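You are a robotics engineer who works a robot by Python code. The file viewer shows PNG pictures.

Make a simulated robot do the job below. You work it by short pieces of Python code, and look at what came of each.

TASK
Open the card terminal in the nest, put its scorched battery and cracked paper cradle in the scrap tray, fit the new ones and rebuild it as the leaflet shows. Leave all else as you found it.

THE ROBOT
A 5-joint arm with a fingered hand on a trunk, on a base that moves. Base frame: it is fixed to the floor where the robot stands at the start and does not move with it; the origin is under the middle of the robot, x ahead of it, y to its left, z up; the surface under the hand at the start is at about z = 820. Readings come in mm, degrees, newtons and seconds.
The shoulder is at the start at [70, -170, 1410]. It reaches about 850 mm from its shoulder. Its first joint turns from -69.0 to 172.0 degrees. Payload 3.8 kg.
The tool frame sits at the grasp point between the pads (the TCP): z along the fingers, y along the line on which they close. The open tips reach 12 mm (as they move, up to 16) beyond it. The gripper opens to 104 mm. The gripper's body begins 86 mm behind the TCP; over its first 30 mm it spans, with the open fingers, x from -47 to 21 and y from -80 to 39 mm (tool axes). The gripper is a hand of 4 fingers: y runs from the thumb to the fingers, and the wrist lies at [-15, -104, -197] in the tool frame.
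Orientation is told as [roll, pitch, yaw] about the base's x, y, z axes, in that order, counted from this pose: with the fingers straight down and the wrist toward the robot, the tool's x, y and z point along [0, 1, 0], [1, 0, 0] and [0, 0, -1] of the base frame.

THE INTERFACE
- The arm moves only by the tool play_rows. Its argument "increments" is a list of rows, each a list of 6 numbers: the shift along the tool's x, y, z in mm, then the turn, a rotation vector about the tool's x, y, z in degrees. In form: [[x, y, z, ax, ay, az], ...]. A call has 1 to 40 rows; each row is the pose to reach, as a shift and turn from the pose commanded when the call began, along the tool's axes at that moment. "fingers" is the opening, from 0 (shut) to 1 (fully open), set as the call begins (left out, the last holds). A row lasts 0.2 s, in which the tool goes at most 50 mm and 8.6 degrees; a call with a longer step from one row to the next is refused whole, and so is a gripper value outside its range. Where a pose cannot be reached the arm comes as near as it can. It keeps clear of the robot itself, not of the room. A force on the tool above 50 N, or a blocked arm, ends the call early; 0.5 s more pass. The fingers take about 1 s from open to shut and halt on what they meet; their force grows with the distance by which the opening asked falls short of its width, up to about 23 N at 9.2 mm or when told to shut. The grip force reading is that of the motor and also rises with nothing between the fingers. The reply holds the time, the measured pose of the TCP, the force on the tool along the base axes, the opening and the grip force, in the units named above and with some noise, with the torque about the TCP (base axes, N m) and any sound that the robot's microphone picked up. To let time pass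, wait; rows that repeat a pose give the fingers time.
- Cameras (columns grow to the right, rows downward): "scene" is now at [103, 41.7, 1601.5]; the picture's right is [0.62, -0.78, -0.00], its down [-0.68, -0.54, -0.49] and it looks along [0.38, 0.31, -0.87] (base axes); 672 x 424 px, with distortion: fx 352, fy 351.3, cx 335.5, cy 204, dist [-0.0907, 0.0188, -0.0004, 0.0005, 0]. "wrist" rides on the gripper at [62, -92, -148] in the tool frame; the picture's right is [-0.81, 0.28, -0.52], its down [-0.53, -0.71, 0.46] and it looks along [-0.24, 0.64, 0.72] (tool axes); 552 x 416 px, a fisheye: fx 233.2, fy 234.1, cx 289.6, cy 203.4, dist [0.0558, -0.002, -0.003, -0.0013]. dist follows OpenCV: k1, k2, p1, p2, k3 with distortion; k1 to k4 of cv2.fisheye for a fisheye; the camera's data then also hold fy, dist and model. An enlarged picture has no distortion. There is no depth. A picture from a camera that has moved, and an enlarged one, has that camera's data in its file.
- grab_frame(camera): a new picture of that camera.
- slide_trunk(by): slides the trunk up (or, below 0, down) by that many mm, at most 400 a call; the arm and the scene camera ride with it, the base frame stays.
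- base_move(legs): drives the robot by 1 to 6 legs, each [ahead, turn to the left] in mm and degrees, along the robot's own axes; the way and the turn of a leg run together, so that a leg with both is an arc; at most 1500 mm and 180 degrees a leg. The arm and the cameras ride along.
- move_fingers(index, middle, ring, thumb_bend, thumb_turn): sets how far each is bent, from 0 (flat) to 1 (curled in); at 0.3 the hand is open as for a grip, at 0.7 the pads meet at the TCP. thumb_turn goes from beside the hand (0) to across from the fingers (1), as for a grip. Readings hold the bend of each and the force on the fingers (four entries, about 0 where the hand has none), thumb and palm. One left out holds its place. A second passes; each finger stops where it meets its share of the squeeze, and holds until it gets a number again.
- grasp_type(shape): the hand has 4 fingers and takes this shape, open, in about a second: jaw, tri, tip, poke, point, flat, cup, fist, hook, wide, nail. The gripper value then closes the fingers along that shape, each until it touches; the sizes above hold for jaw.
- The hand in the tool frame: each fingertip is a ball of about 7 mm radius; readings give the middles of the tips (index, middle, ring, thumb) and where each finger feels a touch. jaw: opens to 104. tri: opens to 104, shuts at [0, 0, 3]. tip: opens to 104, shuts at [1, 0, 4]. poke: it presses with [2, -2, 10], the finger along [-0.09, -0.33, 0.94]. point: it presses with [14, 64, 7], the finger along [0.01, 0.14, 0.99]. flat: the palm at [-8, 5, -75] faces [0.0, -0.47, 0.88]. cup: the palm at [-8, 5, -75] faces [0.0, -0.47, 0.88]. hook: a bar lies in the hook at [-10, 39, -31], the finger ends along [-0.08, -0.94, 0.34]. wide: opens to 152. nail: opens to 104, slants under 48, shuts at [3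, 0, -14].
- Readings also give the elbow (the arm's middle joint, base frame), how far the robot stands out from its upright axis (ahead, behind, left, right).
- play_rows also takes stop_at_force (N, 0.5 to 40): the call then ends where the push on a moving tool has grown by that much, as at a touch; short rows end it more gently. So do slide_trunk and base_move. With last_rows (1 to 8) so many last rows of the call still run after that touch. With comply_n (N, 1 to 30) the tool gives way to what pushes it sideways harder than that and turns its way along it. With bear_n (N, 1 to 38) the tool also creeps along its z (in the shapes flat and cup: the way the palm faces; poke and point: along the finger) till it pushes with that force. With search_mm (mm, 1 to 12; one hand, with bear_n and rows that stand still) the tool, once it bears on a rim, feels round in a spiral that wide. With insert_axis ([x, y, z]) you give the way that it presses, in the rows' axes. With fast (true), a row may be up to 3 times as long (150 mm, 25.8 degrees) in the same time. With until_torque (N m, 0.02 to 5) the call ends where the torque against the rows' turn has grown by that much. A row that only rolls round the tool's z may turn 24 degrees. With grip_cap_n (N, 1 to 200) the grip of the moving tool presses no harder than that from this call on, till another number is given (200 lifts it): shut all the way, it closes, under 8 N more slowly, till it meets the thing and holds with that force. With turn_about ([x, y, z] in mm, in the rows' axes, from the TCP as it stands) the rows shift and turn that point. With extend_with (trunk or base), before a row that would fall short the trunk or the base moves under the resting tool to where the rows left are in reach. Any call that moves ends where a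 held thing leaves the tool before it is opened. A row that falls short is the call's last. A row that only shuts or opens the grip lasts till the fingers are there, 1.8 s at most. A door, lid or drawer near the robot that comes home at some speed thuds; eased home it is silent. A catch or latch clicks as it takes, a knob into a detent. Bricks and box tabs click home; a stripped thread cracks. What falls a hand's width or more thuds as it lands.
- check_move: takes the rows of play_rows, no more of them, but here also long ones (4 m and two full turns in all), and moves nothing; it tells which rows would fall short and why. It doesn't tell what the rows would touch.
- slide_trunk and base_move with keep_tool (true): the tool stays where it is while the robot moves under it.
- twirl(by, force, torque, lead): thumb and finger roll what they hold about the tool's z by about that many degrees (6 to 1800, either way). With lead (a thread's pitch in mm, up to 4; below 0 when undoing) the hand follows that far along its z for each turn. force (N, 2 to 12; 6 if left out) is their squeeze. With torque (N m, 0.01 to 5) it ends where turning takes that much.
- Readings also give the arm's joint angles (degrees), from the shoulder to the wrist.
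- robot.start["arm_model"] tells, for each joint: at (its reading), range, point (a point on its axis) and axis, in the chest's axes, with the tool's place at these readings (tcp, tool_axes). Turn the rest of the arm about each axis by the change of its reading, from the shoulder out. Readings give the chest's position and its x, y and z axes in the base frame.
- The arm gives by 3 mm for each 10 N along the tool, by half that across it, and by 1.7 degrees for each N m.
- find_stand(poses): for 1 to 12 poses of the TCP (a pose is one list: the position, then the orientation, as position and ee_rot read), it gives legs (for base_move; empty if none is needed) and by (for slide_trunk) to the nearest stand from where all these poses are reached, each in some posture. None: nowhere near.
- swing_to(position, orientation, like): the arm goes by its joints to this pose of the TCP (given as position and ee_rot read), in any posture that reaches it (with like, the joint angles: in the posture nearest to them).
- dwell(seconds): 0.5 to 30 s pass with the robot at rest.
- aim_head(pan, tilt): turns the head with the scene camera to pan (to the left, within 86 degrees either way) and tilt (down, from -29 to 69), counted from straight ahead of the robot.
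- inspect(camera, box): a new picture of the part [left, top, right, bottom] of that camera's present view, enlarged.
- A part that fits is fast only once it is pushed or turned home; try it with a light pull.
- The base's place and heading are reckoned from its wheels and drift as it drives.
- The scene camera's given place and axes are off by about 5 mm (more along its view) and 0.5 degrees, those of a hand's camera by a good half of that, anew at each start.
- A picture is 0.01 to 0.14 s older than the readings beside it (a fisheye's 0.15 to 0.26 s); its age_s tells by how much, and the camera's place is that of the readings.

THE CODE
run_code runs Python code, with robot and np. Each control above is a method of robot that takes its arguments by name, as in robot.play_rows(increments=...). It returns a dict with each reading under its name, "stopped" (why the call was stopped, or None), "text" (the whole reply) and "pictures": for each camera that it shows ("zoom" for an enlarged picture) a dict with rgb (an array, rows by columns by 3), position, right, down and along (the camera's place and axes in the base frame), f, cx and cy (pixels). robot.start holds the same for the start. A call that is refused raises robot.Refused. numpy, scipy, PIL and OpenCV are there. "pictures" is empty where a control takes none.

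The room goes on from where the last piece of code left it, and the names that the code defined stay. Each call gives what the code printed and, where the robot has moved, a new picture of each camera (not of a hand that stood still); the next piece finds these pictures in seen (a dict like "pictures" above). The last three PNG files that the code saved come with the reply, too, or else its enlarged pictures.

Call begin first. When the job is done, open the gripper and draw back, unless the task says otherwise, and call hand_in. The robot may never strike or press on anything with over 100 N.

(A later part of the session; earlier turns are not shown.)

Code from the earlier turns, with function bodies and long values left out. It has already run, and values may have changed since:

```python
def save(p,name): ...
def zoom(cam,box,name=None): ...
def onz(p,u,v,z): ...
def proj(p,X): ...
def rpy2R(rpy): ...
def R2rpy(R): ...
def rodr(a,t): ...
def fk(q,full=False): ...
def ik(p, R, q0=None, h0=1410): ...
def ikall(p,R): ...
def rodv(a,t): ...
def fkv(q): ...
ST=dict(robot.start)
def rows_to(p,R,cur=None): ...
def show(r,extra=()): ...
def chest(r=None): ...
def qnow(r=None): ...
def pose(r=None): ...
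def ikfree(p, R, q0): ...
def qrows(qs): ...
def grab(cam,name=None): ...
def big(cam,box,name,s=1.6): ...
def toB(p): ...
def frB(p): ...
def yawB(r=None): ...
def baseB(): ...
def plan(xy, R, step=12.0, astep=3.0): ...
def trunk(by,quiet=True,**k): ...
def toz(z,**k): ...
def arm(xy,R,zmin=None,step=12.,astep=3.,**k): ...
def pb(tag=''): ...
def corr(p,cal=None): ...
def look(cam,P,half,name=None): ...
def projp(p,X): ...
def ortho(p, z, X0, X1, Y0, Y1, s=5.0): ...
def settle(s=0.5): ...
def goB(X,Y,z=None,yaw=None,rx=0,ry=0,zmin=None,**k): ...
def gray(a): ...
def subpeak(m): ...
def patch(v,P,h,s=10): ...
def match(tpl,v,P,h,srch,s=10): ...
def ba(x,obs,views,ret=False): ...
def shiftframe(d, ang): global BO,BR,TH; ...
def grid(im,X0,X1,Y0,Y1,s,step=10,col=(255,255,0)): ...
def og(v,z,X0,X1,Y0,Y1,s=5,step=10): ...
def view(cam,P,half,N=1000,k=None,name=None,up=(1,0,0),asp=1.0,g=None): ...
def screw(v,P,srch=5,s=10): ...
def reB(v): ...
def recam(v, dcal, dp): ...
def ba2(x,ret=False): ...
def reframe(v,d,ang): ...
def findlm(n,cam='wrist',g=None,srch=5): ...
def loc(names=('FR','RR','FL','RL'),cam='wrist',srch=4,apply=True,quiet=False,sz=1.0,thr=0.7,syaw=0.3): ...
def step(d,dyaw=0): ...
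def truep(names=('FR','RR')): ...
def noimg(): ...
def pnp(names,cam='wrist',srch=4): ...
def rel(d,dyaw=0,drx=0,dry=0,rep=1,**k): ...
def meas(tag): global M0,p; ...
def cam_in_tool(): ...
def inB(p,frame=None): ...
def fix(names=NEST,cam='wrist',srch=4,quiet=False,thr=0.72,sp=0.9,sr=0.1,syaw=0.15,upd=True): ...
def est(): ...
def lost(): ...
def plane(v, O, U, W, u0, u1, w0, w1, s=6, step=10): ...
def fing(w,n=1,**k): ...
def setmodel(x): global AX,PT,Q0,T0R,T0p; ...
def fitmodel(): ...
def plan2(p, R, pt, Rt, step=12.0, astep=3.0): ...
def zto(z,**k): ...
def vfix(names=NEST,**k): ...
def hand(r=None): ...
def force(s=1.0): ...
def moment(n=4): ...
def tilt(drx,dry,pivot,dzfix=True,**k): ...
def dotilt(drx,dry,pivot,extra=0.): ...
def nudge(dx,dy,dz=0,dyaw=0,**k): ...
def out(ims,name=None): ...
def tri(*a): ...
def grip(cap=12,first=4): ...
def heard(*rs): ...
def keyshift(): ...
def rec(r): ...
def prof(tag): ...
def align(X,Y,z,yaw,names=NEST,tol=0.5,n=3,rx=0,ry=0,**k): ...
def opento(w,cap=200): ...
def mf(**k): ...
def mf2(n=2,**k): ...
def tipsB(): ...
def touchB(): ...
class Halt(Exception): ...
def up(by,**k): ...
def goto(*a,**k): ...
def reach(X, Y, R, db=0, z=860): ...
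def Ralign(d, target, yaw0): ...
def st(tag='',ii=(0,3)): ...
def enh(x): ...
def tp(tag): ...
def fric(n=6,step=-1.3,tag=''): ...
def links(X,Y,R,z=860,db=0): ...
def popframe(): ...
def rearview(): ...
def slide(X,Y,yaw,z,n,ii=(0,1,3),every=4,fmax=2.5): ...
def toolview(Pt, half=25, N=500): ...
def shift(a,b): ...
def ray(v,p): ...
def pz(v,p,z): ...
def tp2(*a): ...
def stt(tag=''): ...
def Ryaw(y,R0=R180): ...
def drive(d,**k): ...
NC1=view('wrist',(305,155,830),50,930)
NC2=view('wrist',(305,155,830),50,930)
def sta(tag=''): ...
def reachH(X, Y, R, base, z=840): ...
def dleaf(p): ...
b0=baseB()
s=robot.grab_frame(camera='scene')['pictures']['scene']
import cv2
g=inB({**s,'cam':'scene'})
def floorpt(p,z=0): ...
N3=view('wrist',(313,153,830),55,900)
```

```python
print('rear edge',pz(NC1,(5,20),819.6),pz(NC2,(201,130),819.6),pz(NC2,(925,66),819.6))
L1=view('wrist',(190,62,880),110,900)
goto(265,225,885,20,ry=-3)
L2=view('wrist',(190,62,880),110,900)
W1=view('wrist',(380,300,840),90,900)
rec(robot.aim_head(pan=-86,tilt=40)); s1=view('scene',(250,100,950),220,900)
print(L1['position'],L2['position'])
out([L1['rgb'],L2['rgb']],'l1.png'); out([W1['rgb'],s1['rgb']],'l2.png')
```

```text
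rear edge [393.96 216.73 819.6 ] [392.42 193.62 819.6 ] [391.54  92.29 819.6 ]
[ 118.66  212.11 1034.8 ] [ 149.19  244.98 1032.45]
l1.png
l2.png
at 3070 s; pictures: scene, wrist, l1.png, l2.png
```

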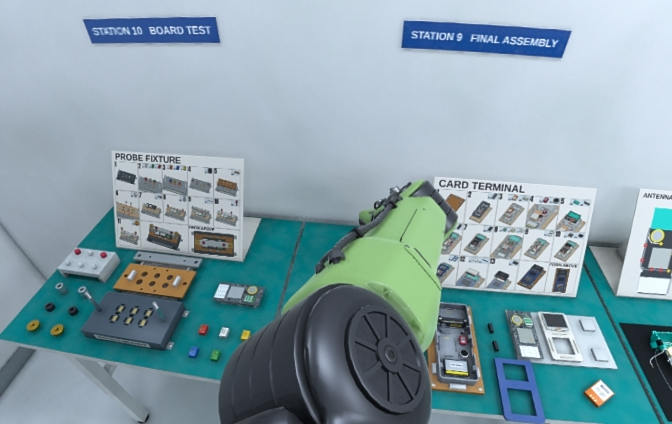

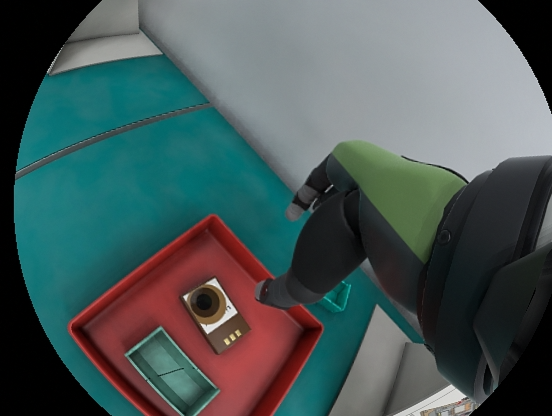

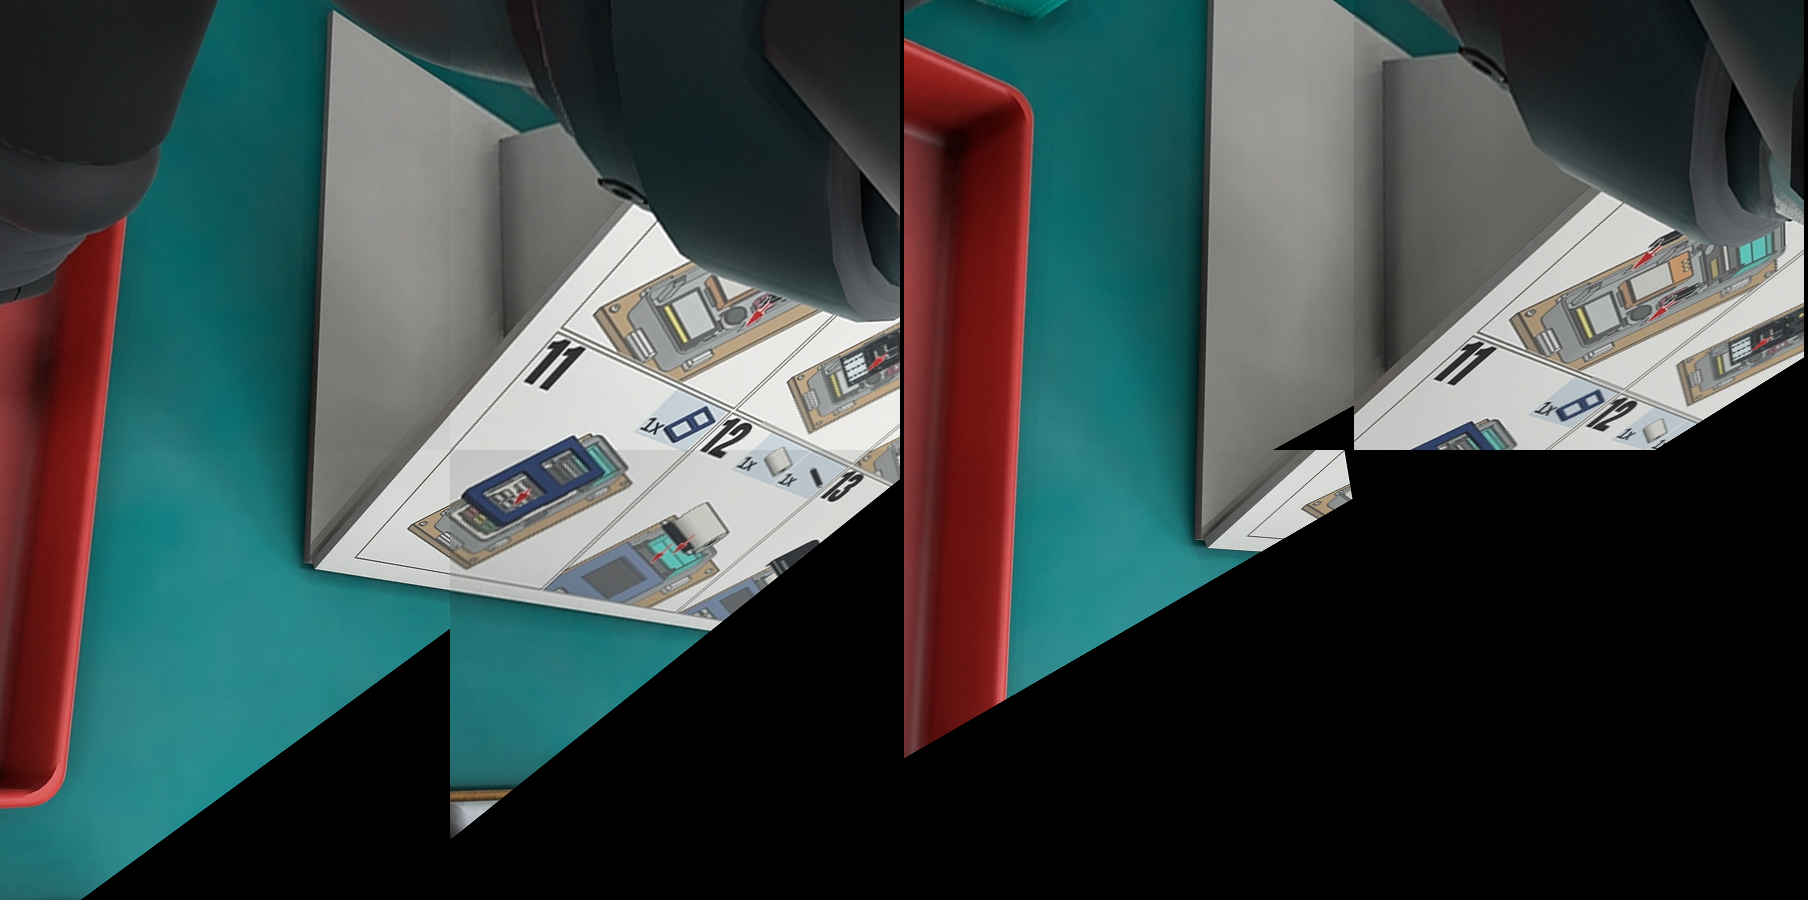

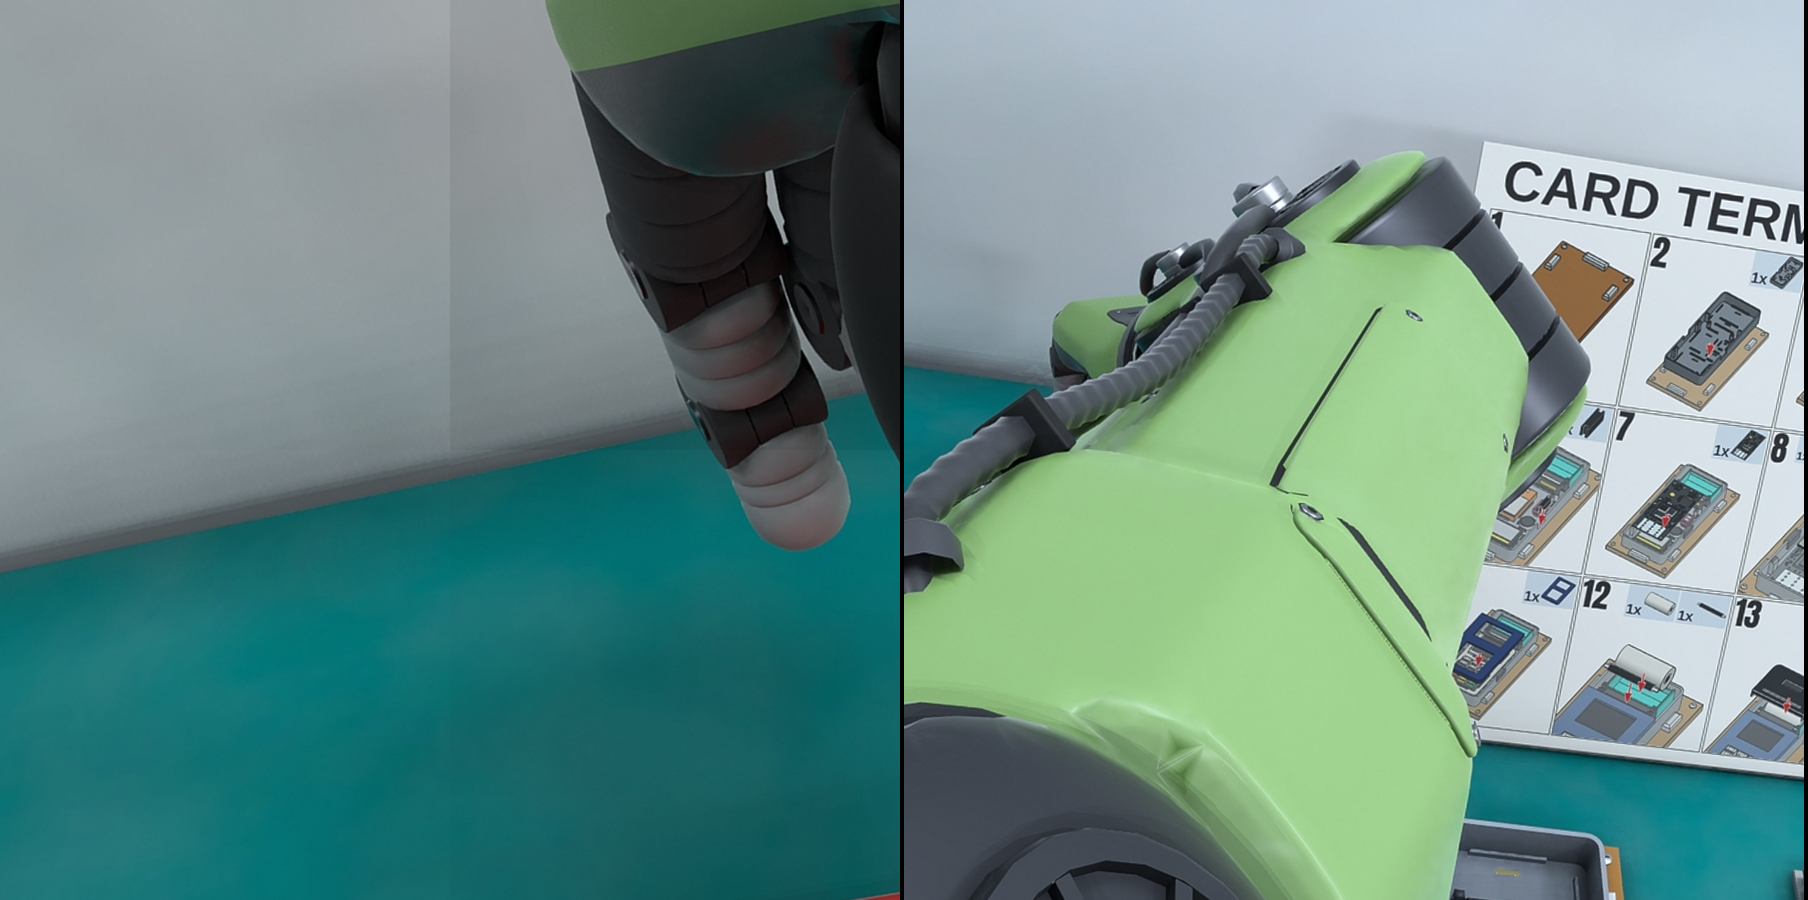

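```python
print(pz(L1,(311,568),821),pz(L2,(1204-904,546),821))
opento(46)
goto(305,195,880,12,ry=-4,step=8,stop_at_force=5); print(ST['stopped'])
N3=view('wrist',(313,153,830),50,900)
goto(311,168,872,11,ry=-4,step=5,stop_at_force=4); print(ST['stopped']); stt()
N4=view('wrist',(313,153,830),50,900)
print(N3['position'],N4['position'])
out([N4['rgb'],og(N4,840.2,270,360,105,205,s=9,step=10)])
```

```text
[169.35  59.32 821.  ] [169.47  57.12 821.  ]
None
None
 w 44.3 tcp [311. 168. 872.] F [-0.07 -0.04  0.24] ff [0.0, 0.0] tips [[340.7, 174.3, 870.1], [280.6, 162.5, 867.2]] touch []
[ 193.4   231.02 1025.12] [ 196.42  207.8  1015.92]
o150.png
at 3079 s; pictures: scene, wrist, o150.png
```

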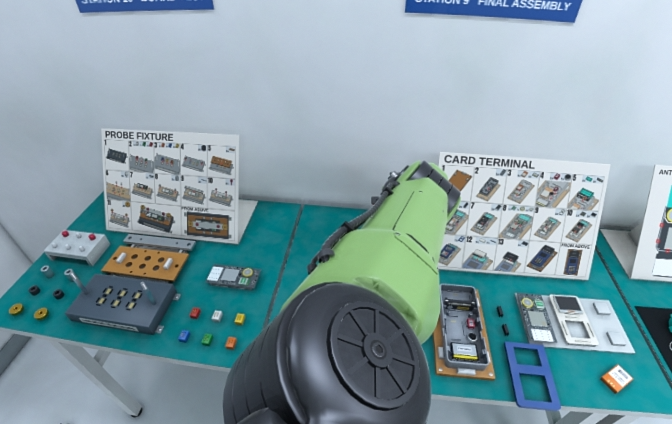

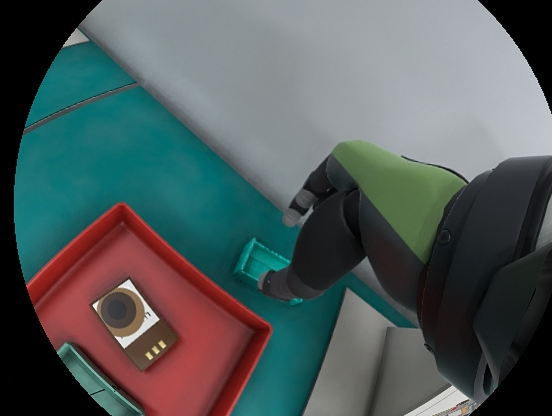

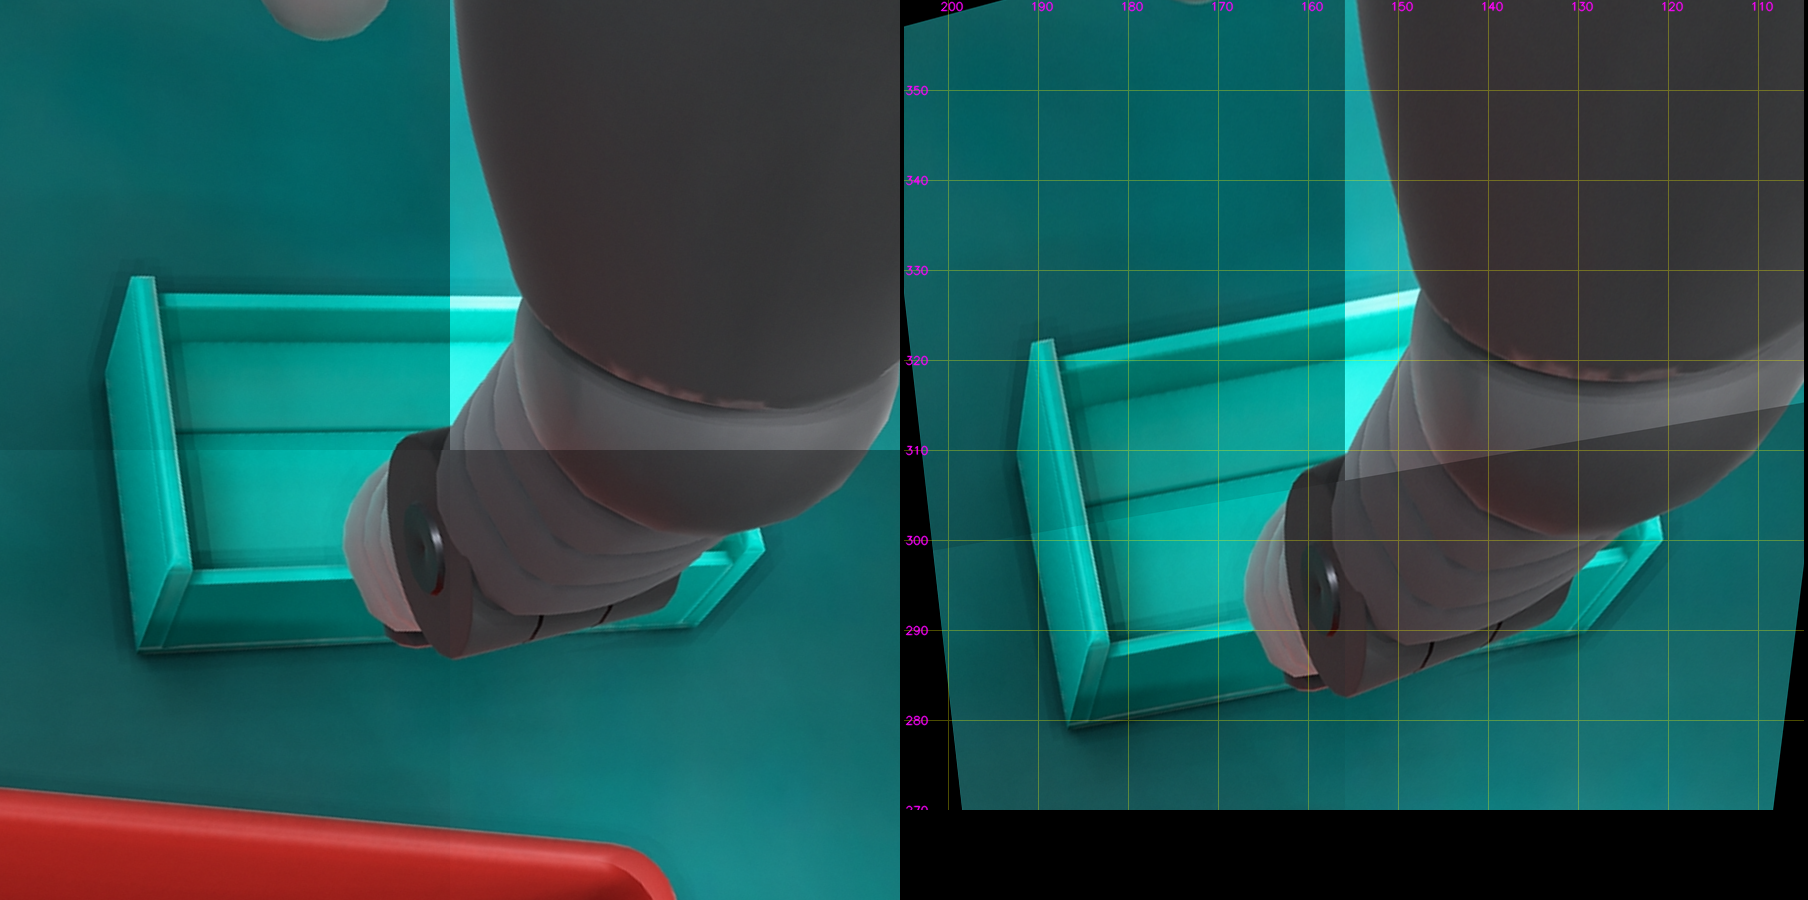

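```python
print('tray',pz(N4,(400,822),848.5),pz(N4,(100,796),848.5))
print(reach(308.5,165,rpy2R([0,-2,11]),0,836))
opento(39); goto(308.8,165.5,860,11,ry=-2,step=4,stop_at_force=4); stt()
zto(845,stop_at_force=2); stt()
a=view('wrist',(305,165,835),35,630)
up(-8.5,stop_at_force=1.5); stt('in')
b=view('wrist',(305,165,835),35,630)
out([a['rgb'],b['rgb']])
```

```text
tray [261.73 163.07 848.5 ] [261.23 189.84 848.5 ]
(array([-63.,  66.,  31.,  16., 139.]), 1273, True)
 w 40.0 tcp [308.8 165.5 860. ] F [0.3  0.09 0.21] ff [0.0, 0.0] tips [[335.1, 170.6, 856.9], [282.6, 160.6, 856.4]] touch []
 w 40.0 tcp [308.8 165.5 845. ] F [-0.21  0.03  0.4 ] ff [0.0, 0.0] tips [[335.1, 170.6, 841.9], [282.6, 160.6, 841.4]] touch []
in w 40.0 tcp [308.8 165.5 836.5] F [ 0.17 -0.01 -0.02] ff [0.1, 0.0] tips [[335.1, 170.6, 833.4], [282.6, 160.6, 832.9]] touch []
o151.png
at 3087 s; pictures: scene, wrist, o151.png
```

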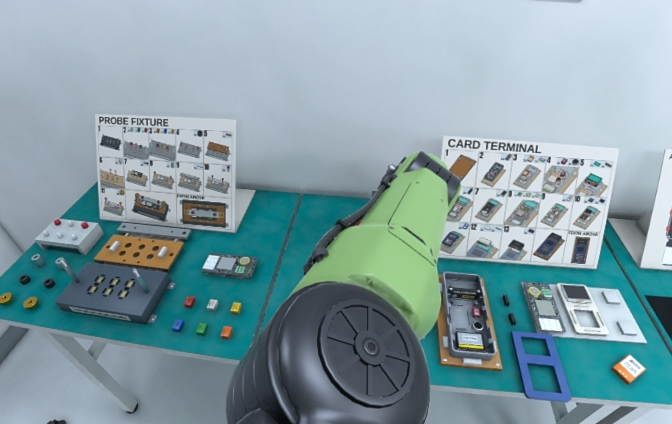

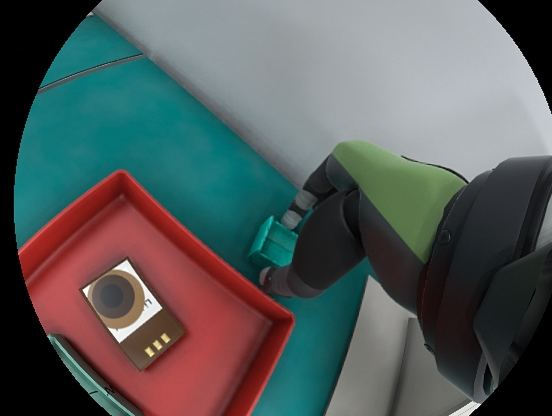

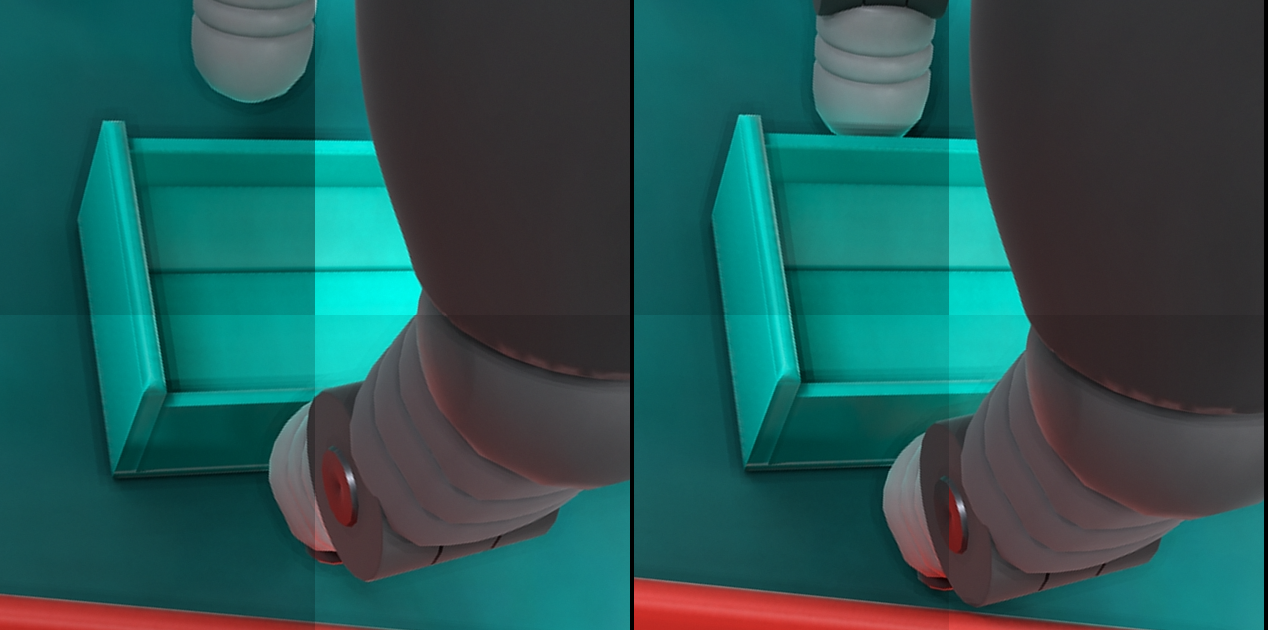

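```python
up(-1.5,stop_at_force=1.5)
grip(6,3); stt('g')
up(8,stop_at_force=3); stt('up'); a=view('wrist',(308,160,840),40,700)
up(42,stop_at_force=3); stt('up'); b=view('wrist',(308,160,882),40,700)
out([a['rgb'],b['rgb']])
```

```text
w 29.4 ff 6.3 [5.8, 0.0, 0.0, 0.0, 5.7, 0.1] tips [[-0.3, 22.3, 3.4], [-8.4, -3.8, -58.0], [-24.8, -4.8, -65.8], [0.1, -21.8, 2.8]] F [0.0, -0.3, 1.3] M [-0.01, -0.01, 0.0]
touch [[-0.4, 17.1, 4.0], None, None, [-0.4, -17.5, 3.2]] F [0.46 0.01 0.72]
g w 29.4 tcp [308.8 165.5 835. ] F [0.19 0.3  0.34] ff [5.8, 5.7] tips [[330.9, 169.5, 832.4], [287.5, 161.5, 831.4]] touch [[325.5, 168.8, 831.8], None, None, [291.9, 162.2, 831.5]]
up w 28.9 tcp [308.8 165.5 843. ] F [ 0.1  -0.12  0.  ] ff [5.9, 5.8] tips [[330.9, 169.5, 840.4], [287.2, 161.1, 839.2]] touch [[325.9, 168.3, 840.1], None, None, [292.0, 162.7, 838.9]]
up w 29.4 tcp [308.8 165.5 885. ] F [ 0.23  0.07 -0.18] ff [5.9, 5.9] tips [[330.9, 169.5, 882.4], [287.2, 161.1, 881.2]] touch [[325.6, 169.1, 882.0], None, None, [292.2, 162.3, 881.6]]
o152.png
at 3097 s; pictures: scene, wrist, o152.png
```

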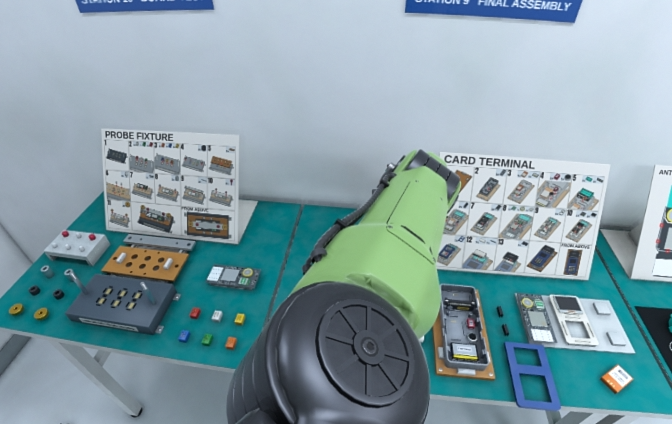

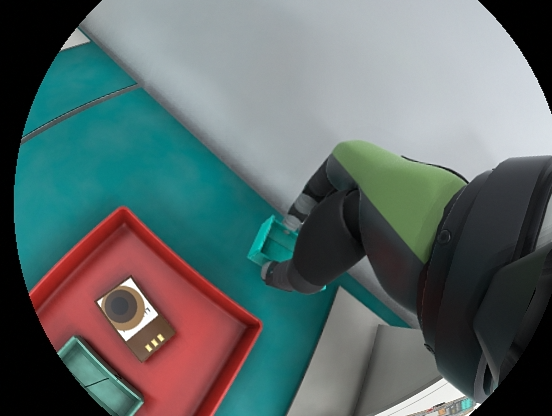

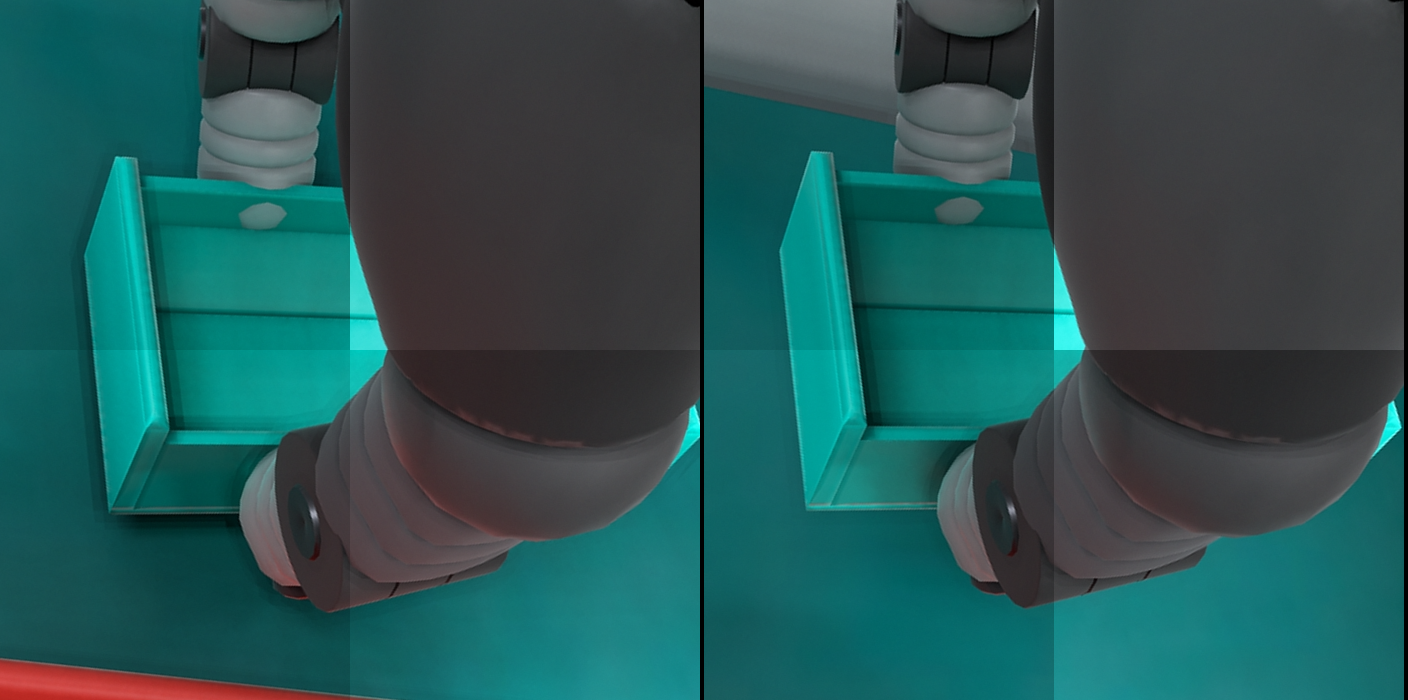

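```python
goto(300,215,886,14,ry=-2,step=8); goto(230,270,886,32,step=10); stt()
for X,Y,y,db in [(150,300,48,0),(55,270,45,-200),(55,270,50,-200),(55,270,45,-150),(55,270,135,-450),(55,270,140,-450),(55,270,140,-400),(132,72,90,-450)]: print(X,Y,y,db,reach(X,Y,rpy2R([0,0,y]),db,885))
goto(160,310,886,48,step=10)
drive(-200)
rec(robot.aim_head(pan=-52,tilt=52))
goto(100,200,886,50,step=10); goto(58,272,870,50,step=10); stt()
v=view('wrist',(50,260,825),100,900); out([v['rgb'],og(v,820,-30,130,170,360,s=4.5,step=20)])
```

```text
(estimate off) [-1.64 -4.64 -1.21]
 w 30.5 tcp [230. 270. 886.] F [-0.03  0.09  0.  ] ff [5.5, 5.4] tips [[249.7, 282.6, 881.8], [212.5, 258.2, 882.4]] touch [[245.4, 279.6, 881.9], None, None, [216.5, 261.4, 883.0]]
150 300 48 0 (array([-41.,  53.,  47.,  11.,  86.]), 1480, True)
55 270 45 -200 (array([-59.,  82.,  95., -32., 123.]), 1377, True)
55 270 50 -200 (array([-56.,  78.,  93., -27., 113.]), 1385, True)
55 270 45 -150 (array([-47.,  60.,  85., -26.,  98.]), 1442, True)
55 270 135 -450 (array([-45., 126.,  40.,  75.,  92.]), 978, False)
55 270 140 -450 (array([-45., 126.,  40.,  77.,  88.]), 981, False)
55 270 140 -400 (array([-47., 120.,  42.,  79.,  83.]), 1029, True)
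132 72 90 -450 (array([-53.,  87.,  65.,  23.,  89.]), 1317, True)
  (estimate off) [ 2.23 -3.26 -1.21]
t 3114.5 pos [684.2, 308.3, 888.3] rot [0.1, 0.5, 55.9] F [0.6, 0.3, 0.4] w 30.6 h 1462.6 q [-44.2, 56.2, 49.8, 9.7, 90.9] stop None
base [-509.31  -36.86   92.43]
  (estimate off) [-2.62  2.09  2.35]
 w 31.3 tcp [ 58. 272. 870.] F [-0.17  0.08 -0.47] ff [5.3, 5.3] tips [[72.9, 290.1, 865.8], [44.3, 255.0, 868.0]] touch [[70.0, 285.2, 866.5], None, None, [47.5, 259.2, 866.8]]
o153.png
at 3127 s; pictures: scene, wrist, o153.png
```

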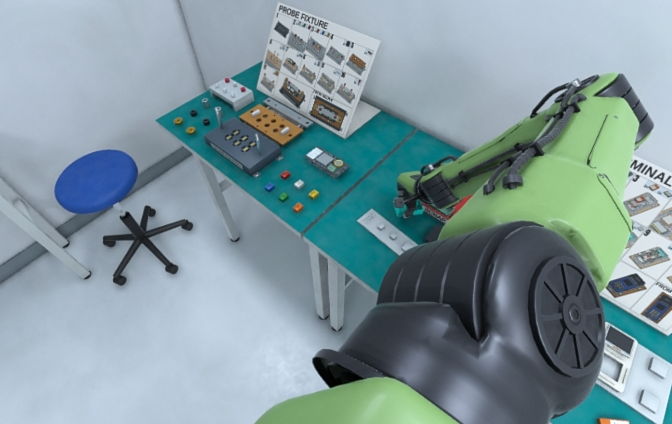

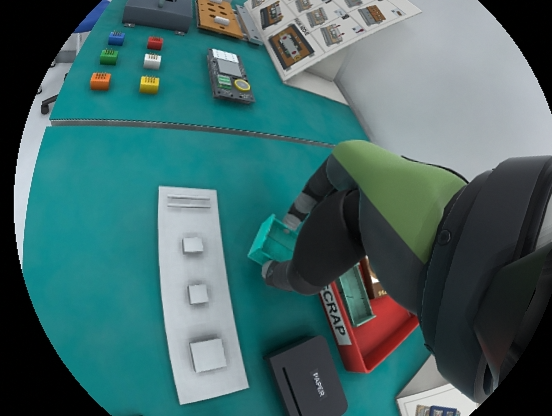

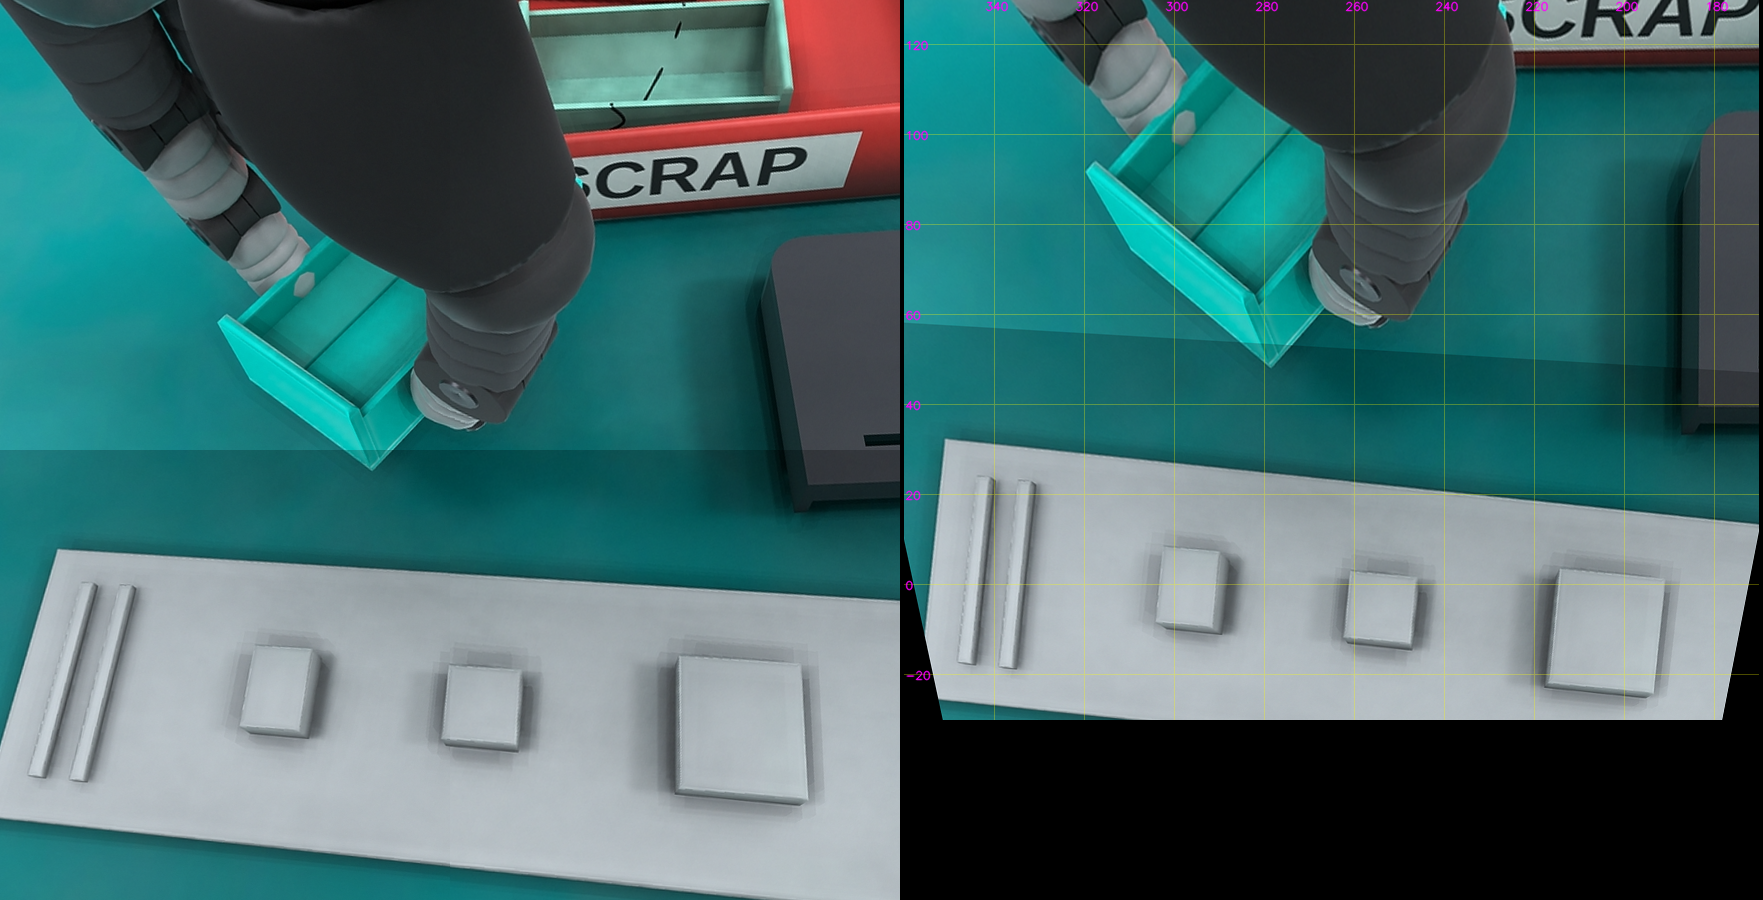

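```python
print(reach(61,262,rpy2R([0,-1,42]),0,836))
goto(61,262,860,42,ry=-1,step=8)
zto(843,stop_at_force=2); up(-12,stop_at_force=1.3); stt('down')
opento(42); stt('open'); up(50)
opento(85)
goto(110,330,885,60,step=10)
N5=view('wrist',(68,255,830),50,900)
out([N5['rgb'],og(N5,840.2,20,120,205,305,s=9,step=10)])
```

```text
(array([-61.,  85.,  96., -34., 128.]), 1321, True)
t 3131.3 pos [549.0, 458.7, 834.7] rot [-0.2, -1.0, 50.4] F [-0.9, 0.5, 2.4] w 32.2 h 1321.3 q [-60.5, 84.3, 96.0, -34.5, 127.1] stop the force on the tool changed by as much as was asked; the commanded pose is now the measured one
down w 32.2 tcp [ 61.  262.  836.2] F [-0.1   0.14  0.56] ff [5.6, 5.6] tips [[77.2, 276.3, 832.7], [45.1, 247.1, 833.8]] touch [[75.0, 273.7, 833.2], None, None, [49.3, 251.1, 833.2]]
open w 42.5 tcp [ 61.  262.  836.2] F [ 0.29 -0.29  0.1 ] ff [0.0, 0.0] tips [[81.2, 280.6, 832.6], [40.2, 243.6, 832.9]] touch []
o154.png
at 3141 s; pictures: scene, wrist, o154.png
```

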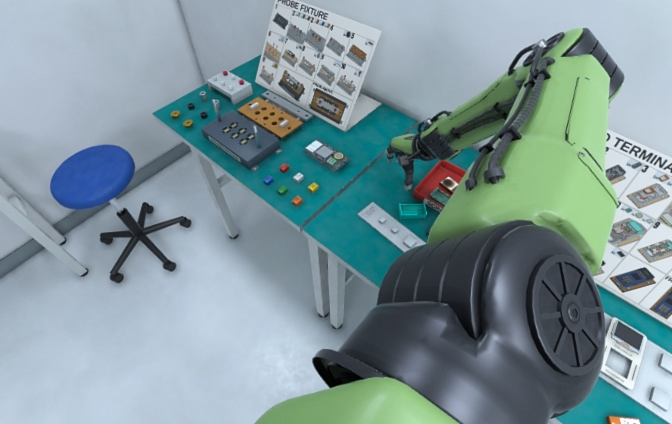

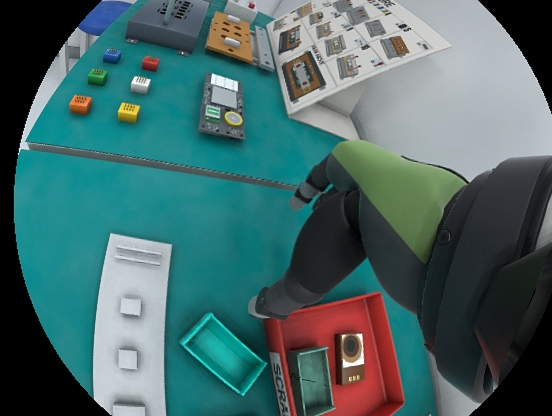

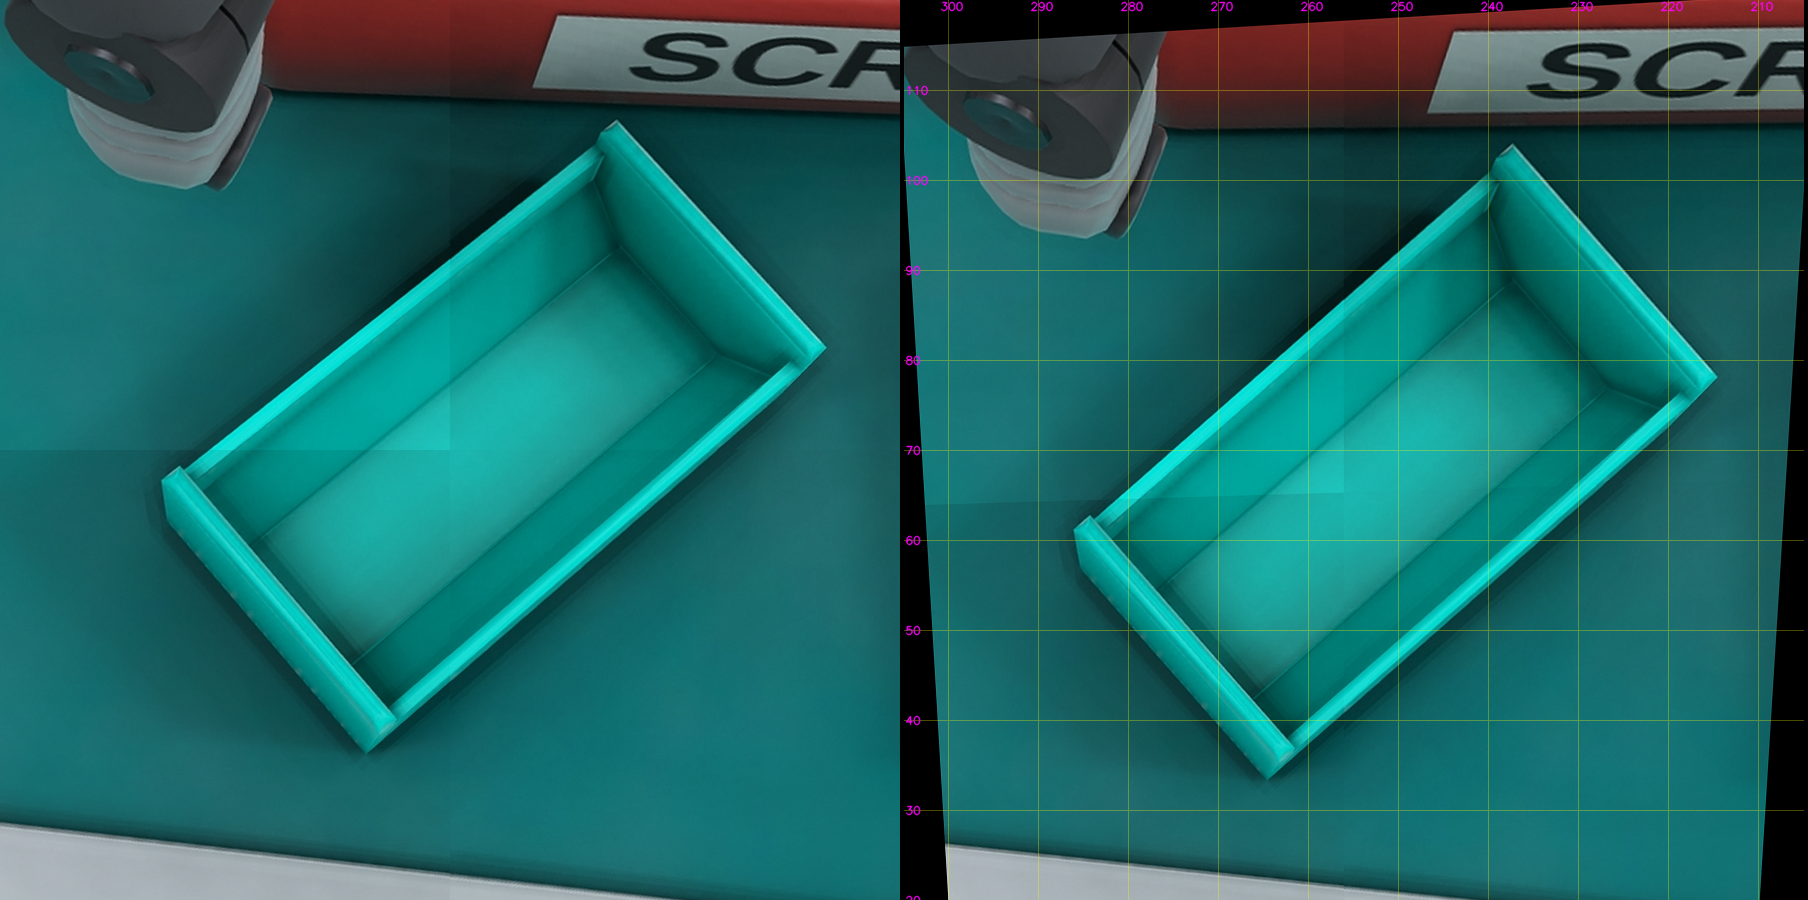

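```python
for db in (-100,-150,-200): print(db,reach(69.5,250,rpy2R([0,0,131.6]),db,836),reach(132,72,rpy2R([0,0,90]),db,885))
goto(70,350,886,85,step=10)
drive(-160)
opento(74)
goto(69.5,250,880,131.6,step=10); goto(69.5,250,865,131.6)
N6=view('wrist',(69.5,250,835),50,900); stt()
out([N6['rgb'],og(N6,840.2,20,120,200,300,s=9,step=10)])
```

```text
-100 (array([-55., 100.,  60.,  52.,  68.]), 1198, True) (array([-53.,  69.,  57.,  31.,  71.]), 1394, True)
-150 (array([-53., 107.,  57.,  57.,  75.]), 1141, True) (array([-53.,  75.,  61.,  27.,  77.]), 1371, True)
-200 (array([-49., 115.,  49.,  66.,  84.]), 1047, True) (array([-53.,  82.,  64.,  24.,  84.]), 1342, True)
t 3145.9 pos [576.5, 385.4, 885.9] rot [-0.2, -0.1, 93.5] F [-0.1, 0.2, 0.4] w 82.9 h 1317.7 q [-53.4, 91.3, 78.6, 6.7, 97.2] stop None
base [-506.26 -202.32   92.33]
 w 73.6 tcp [ 69.5 250.  865. ] F [-0.19 -0.17  0.03] ff [0.1, 0.0] tips [[39.5, 282.9, 861.2], [99.1, 215.6, 861.8]] touch []
o155.png
at 3157 s; pictures: scene, wrist, o155.png
```

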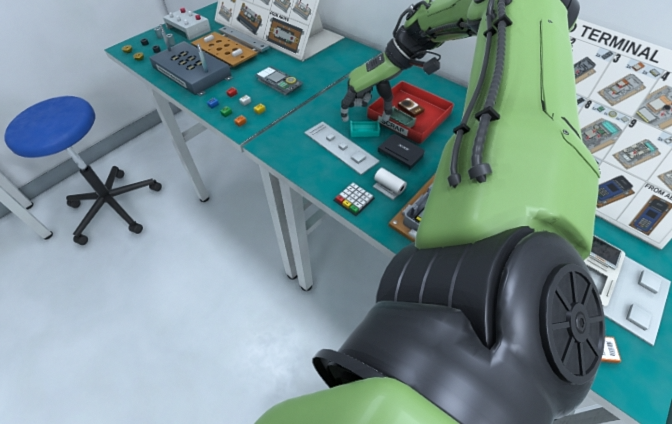

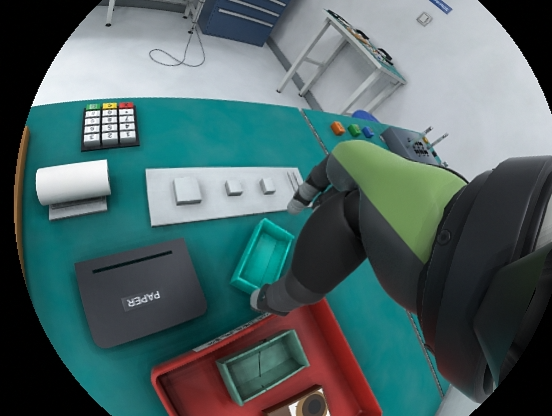

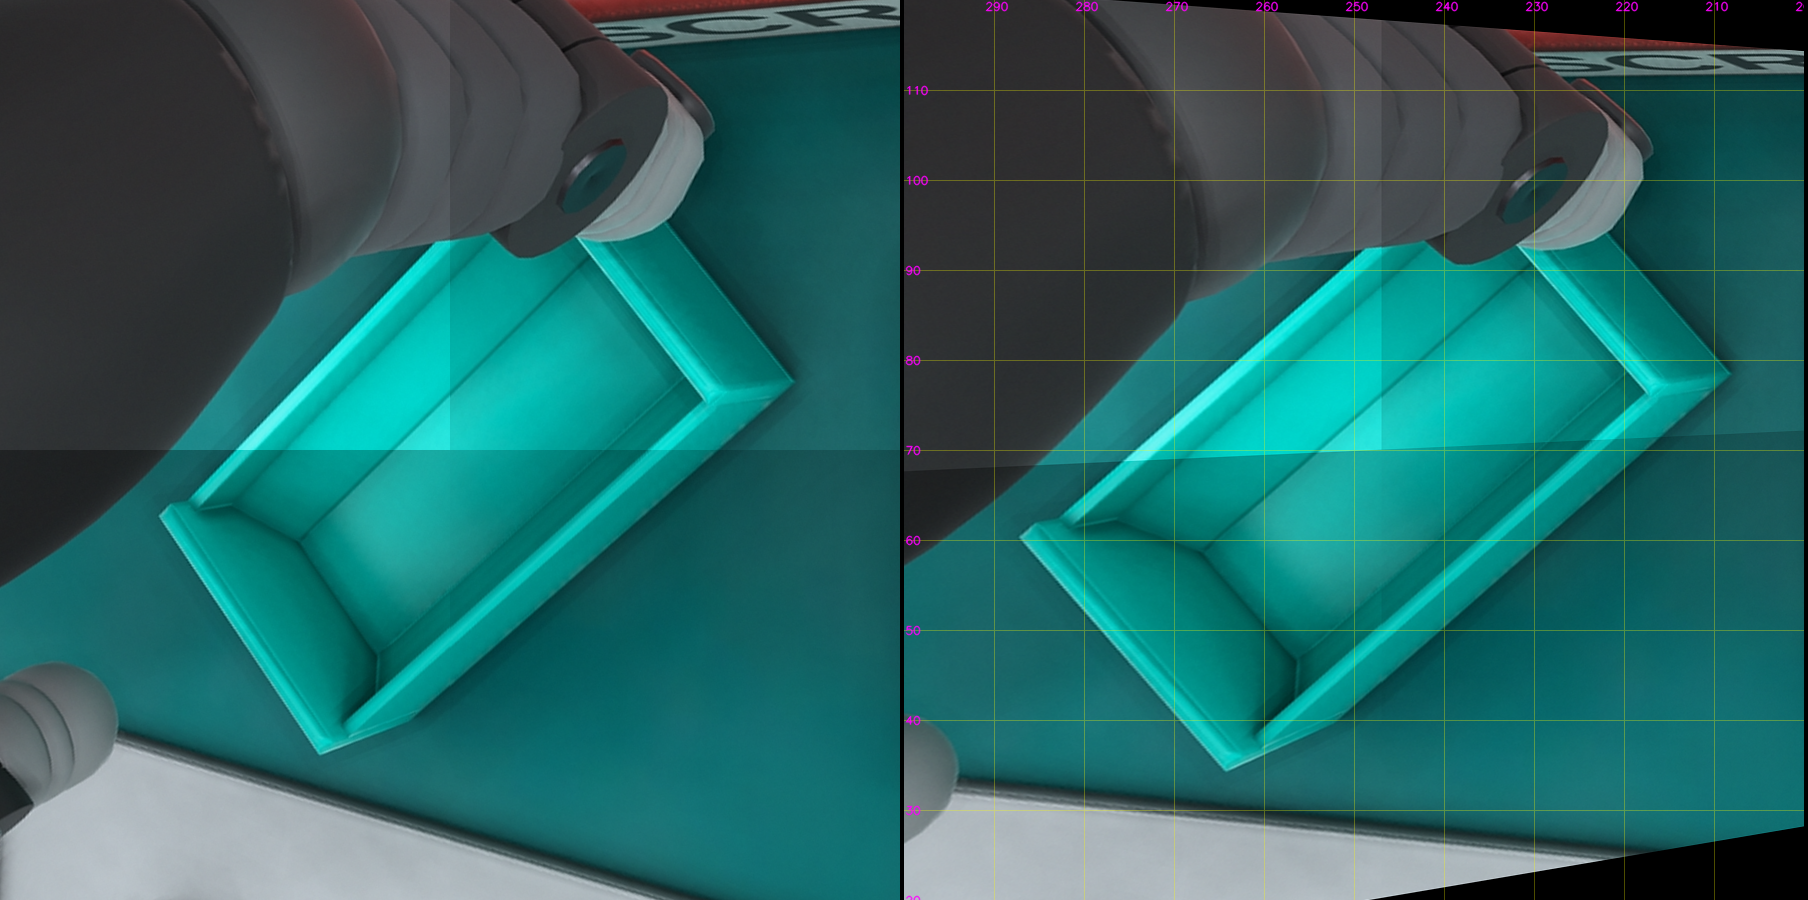

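```python
opento(71); zto(838,stop_at_force=2); stt('in')
grip(5,3); stt('g')
up(45,stop_at_force=3); stt('up')
goto(90,170,885,105,step=10); goto(132,72,880,90,step=10); vfix(srch=8,sp=4,syaw=0.6); vfix()
goto(132,74,860,90); 
a=view('wrist',(130,72,850),50,900)
zto(845,stop_at_force=2); up(-10,stop_at_force=1.3); stt('down')
opento(72); stt('open'); up(45)
b=view('wrist',(130,72,835),50,900)
out([a['rgb'],b['rgb']])
```

```text
in w 70.6 tcp [ 69.5 250.  838. ] F [-0.02 -0.08  0.  ] ff [0.0, 0.0] tips [[42.1, 281.7, 833.1], [97.8, 217.8, 834.2]] touch []
w 60.5 ff 5.5 [4.5, 0.0, 0.0, 0.1, 4.4, 0.0] tips [[-0.2, 35.1, 4.1], [-9.0, -3.3, -55.4], [-24.1, -5.1, -64.0], [0.2, -38.0, 3.2]] F [0.5, 0.5, 0.2] M [0.02, -0.01, 0.01]
touch [[0.3, 29.7, 3.8], None, None, [-0.3, -33.5, 3.6]] F [-0.18  0.01  0.1 ]
g w 60.5 tcp [ 69.5 250.  838. ] F [-0.35  0.19  0.28] ff [4.5, 4.5] tips [[46.3, 276.4, 833.9], [94.6, 221.5, 834.8]] touch [[48.2, 272.5, 834.2], None, None, [91.6, 225.3, 835.3]]
up w 60.8 tcp [ 69.5 250.  883. ] F [-0.18 -0.06  0.25] ff [4.5, 4.5] tips [[46.3, 276.4, 878.9], [94.6, 221.5, 879.8]] touch [[48.8, 273.2, 878.7], None, None, [91.1, 225.3, 879.7]]
fix ['RR', 'RL'] err 0.00 d [-0.64  3.9  -0.15  0.01  0.    0.43] TCP [131.41  78.06 880.66] rpy [ 0.08 -0.05 90.33]
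fix ['RR', 'RL'] err 0.01 d [-0.3   0.28 -0.94  0.01  0.02  0.02] TCP [131.25  78.15 880.71] rpy [ 0.09 -0.05 90.38]
t 3184.5 pos [649.8, 279.5, 838.1] rot [0.1, 0.1, 98.4] F [0.6, -0.4, 0.6] w 61.2 h 1315.3 q [-52.7, 76.8, 61.6, 26.8, 78.9] stop the force on the tool changed by as much as was asked; the commanded pose is now the measured one
down w 61.2 tcp [132.  74. 838.] F [-0.02 -0.16  0.16] ff [4.7, 4.7] tips [[132.2, 109.1, 834.0], [131.5, 35.0, 835.4]] touch [[131.8, 105.9, 834.2], None, None, [131.7, 40.7, 834.6]]
open w 74.7 tcp [132.  74. 838.] F [-0.35  0.19 -0.13] ff [0.0, 0.0] tips [[132.2, 116.7, 834.0], [132.6, 29.2, 835.2]] touch []
o156.png
at 3189 s; pictures: scene, wrist, o156.png
```

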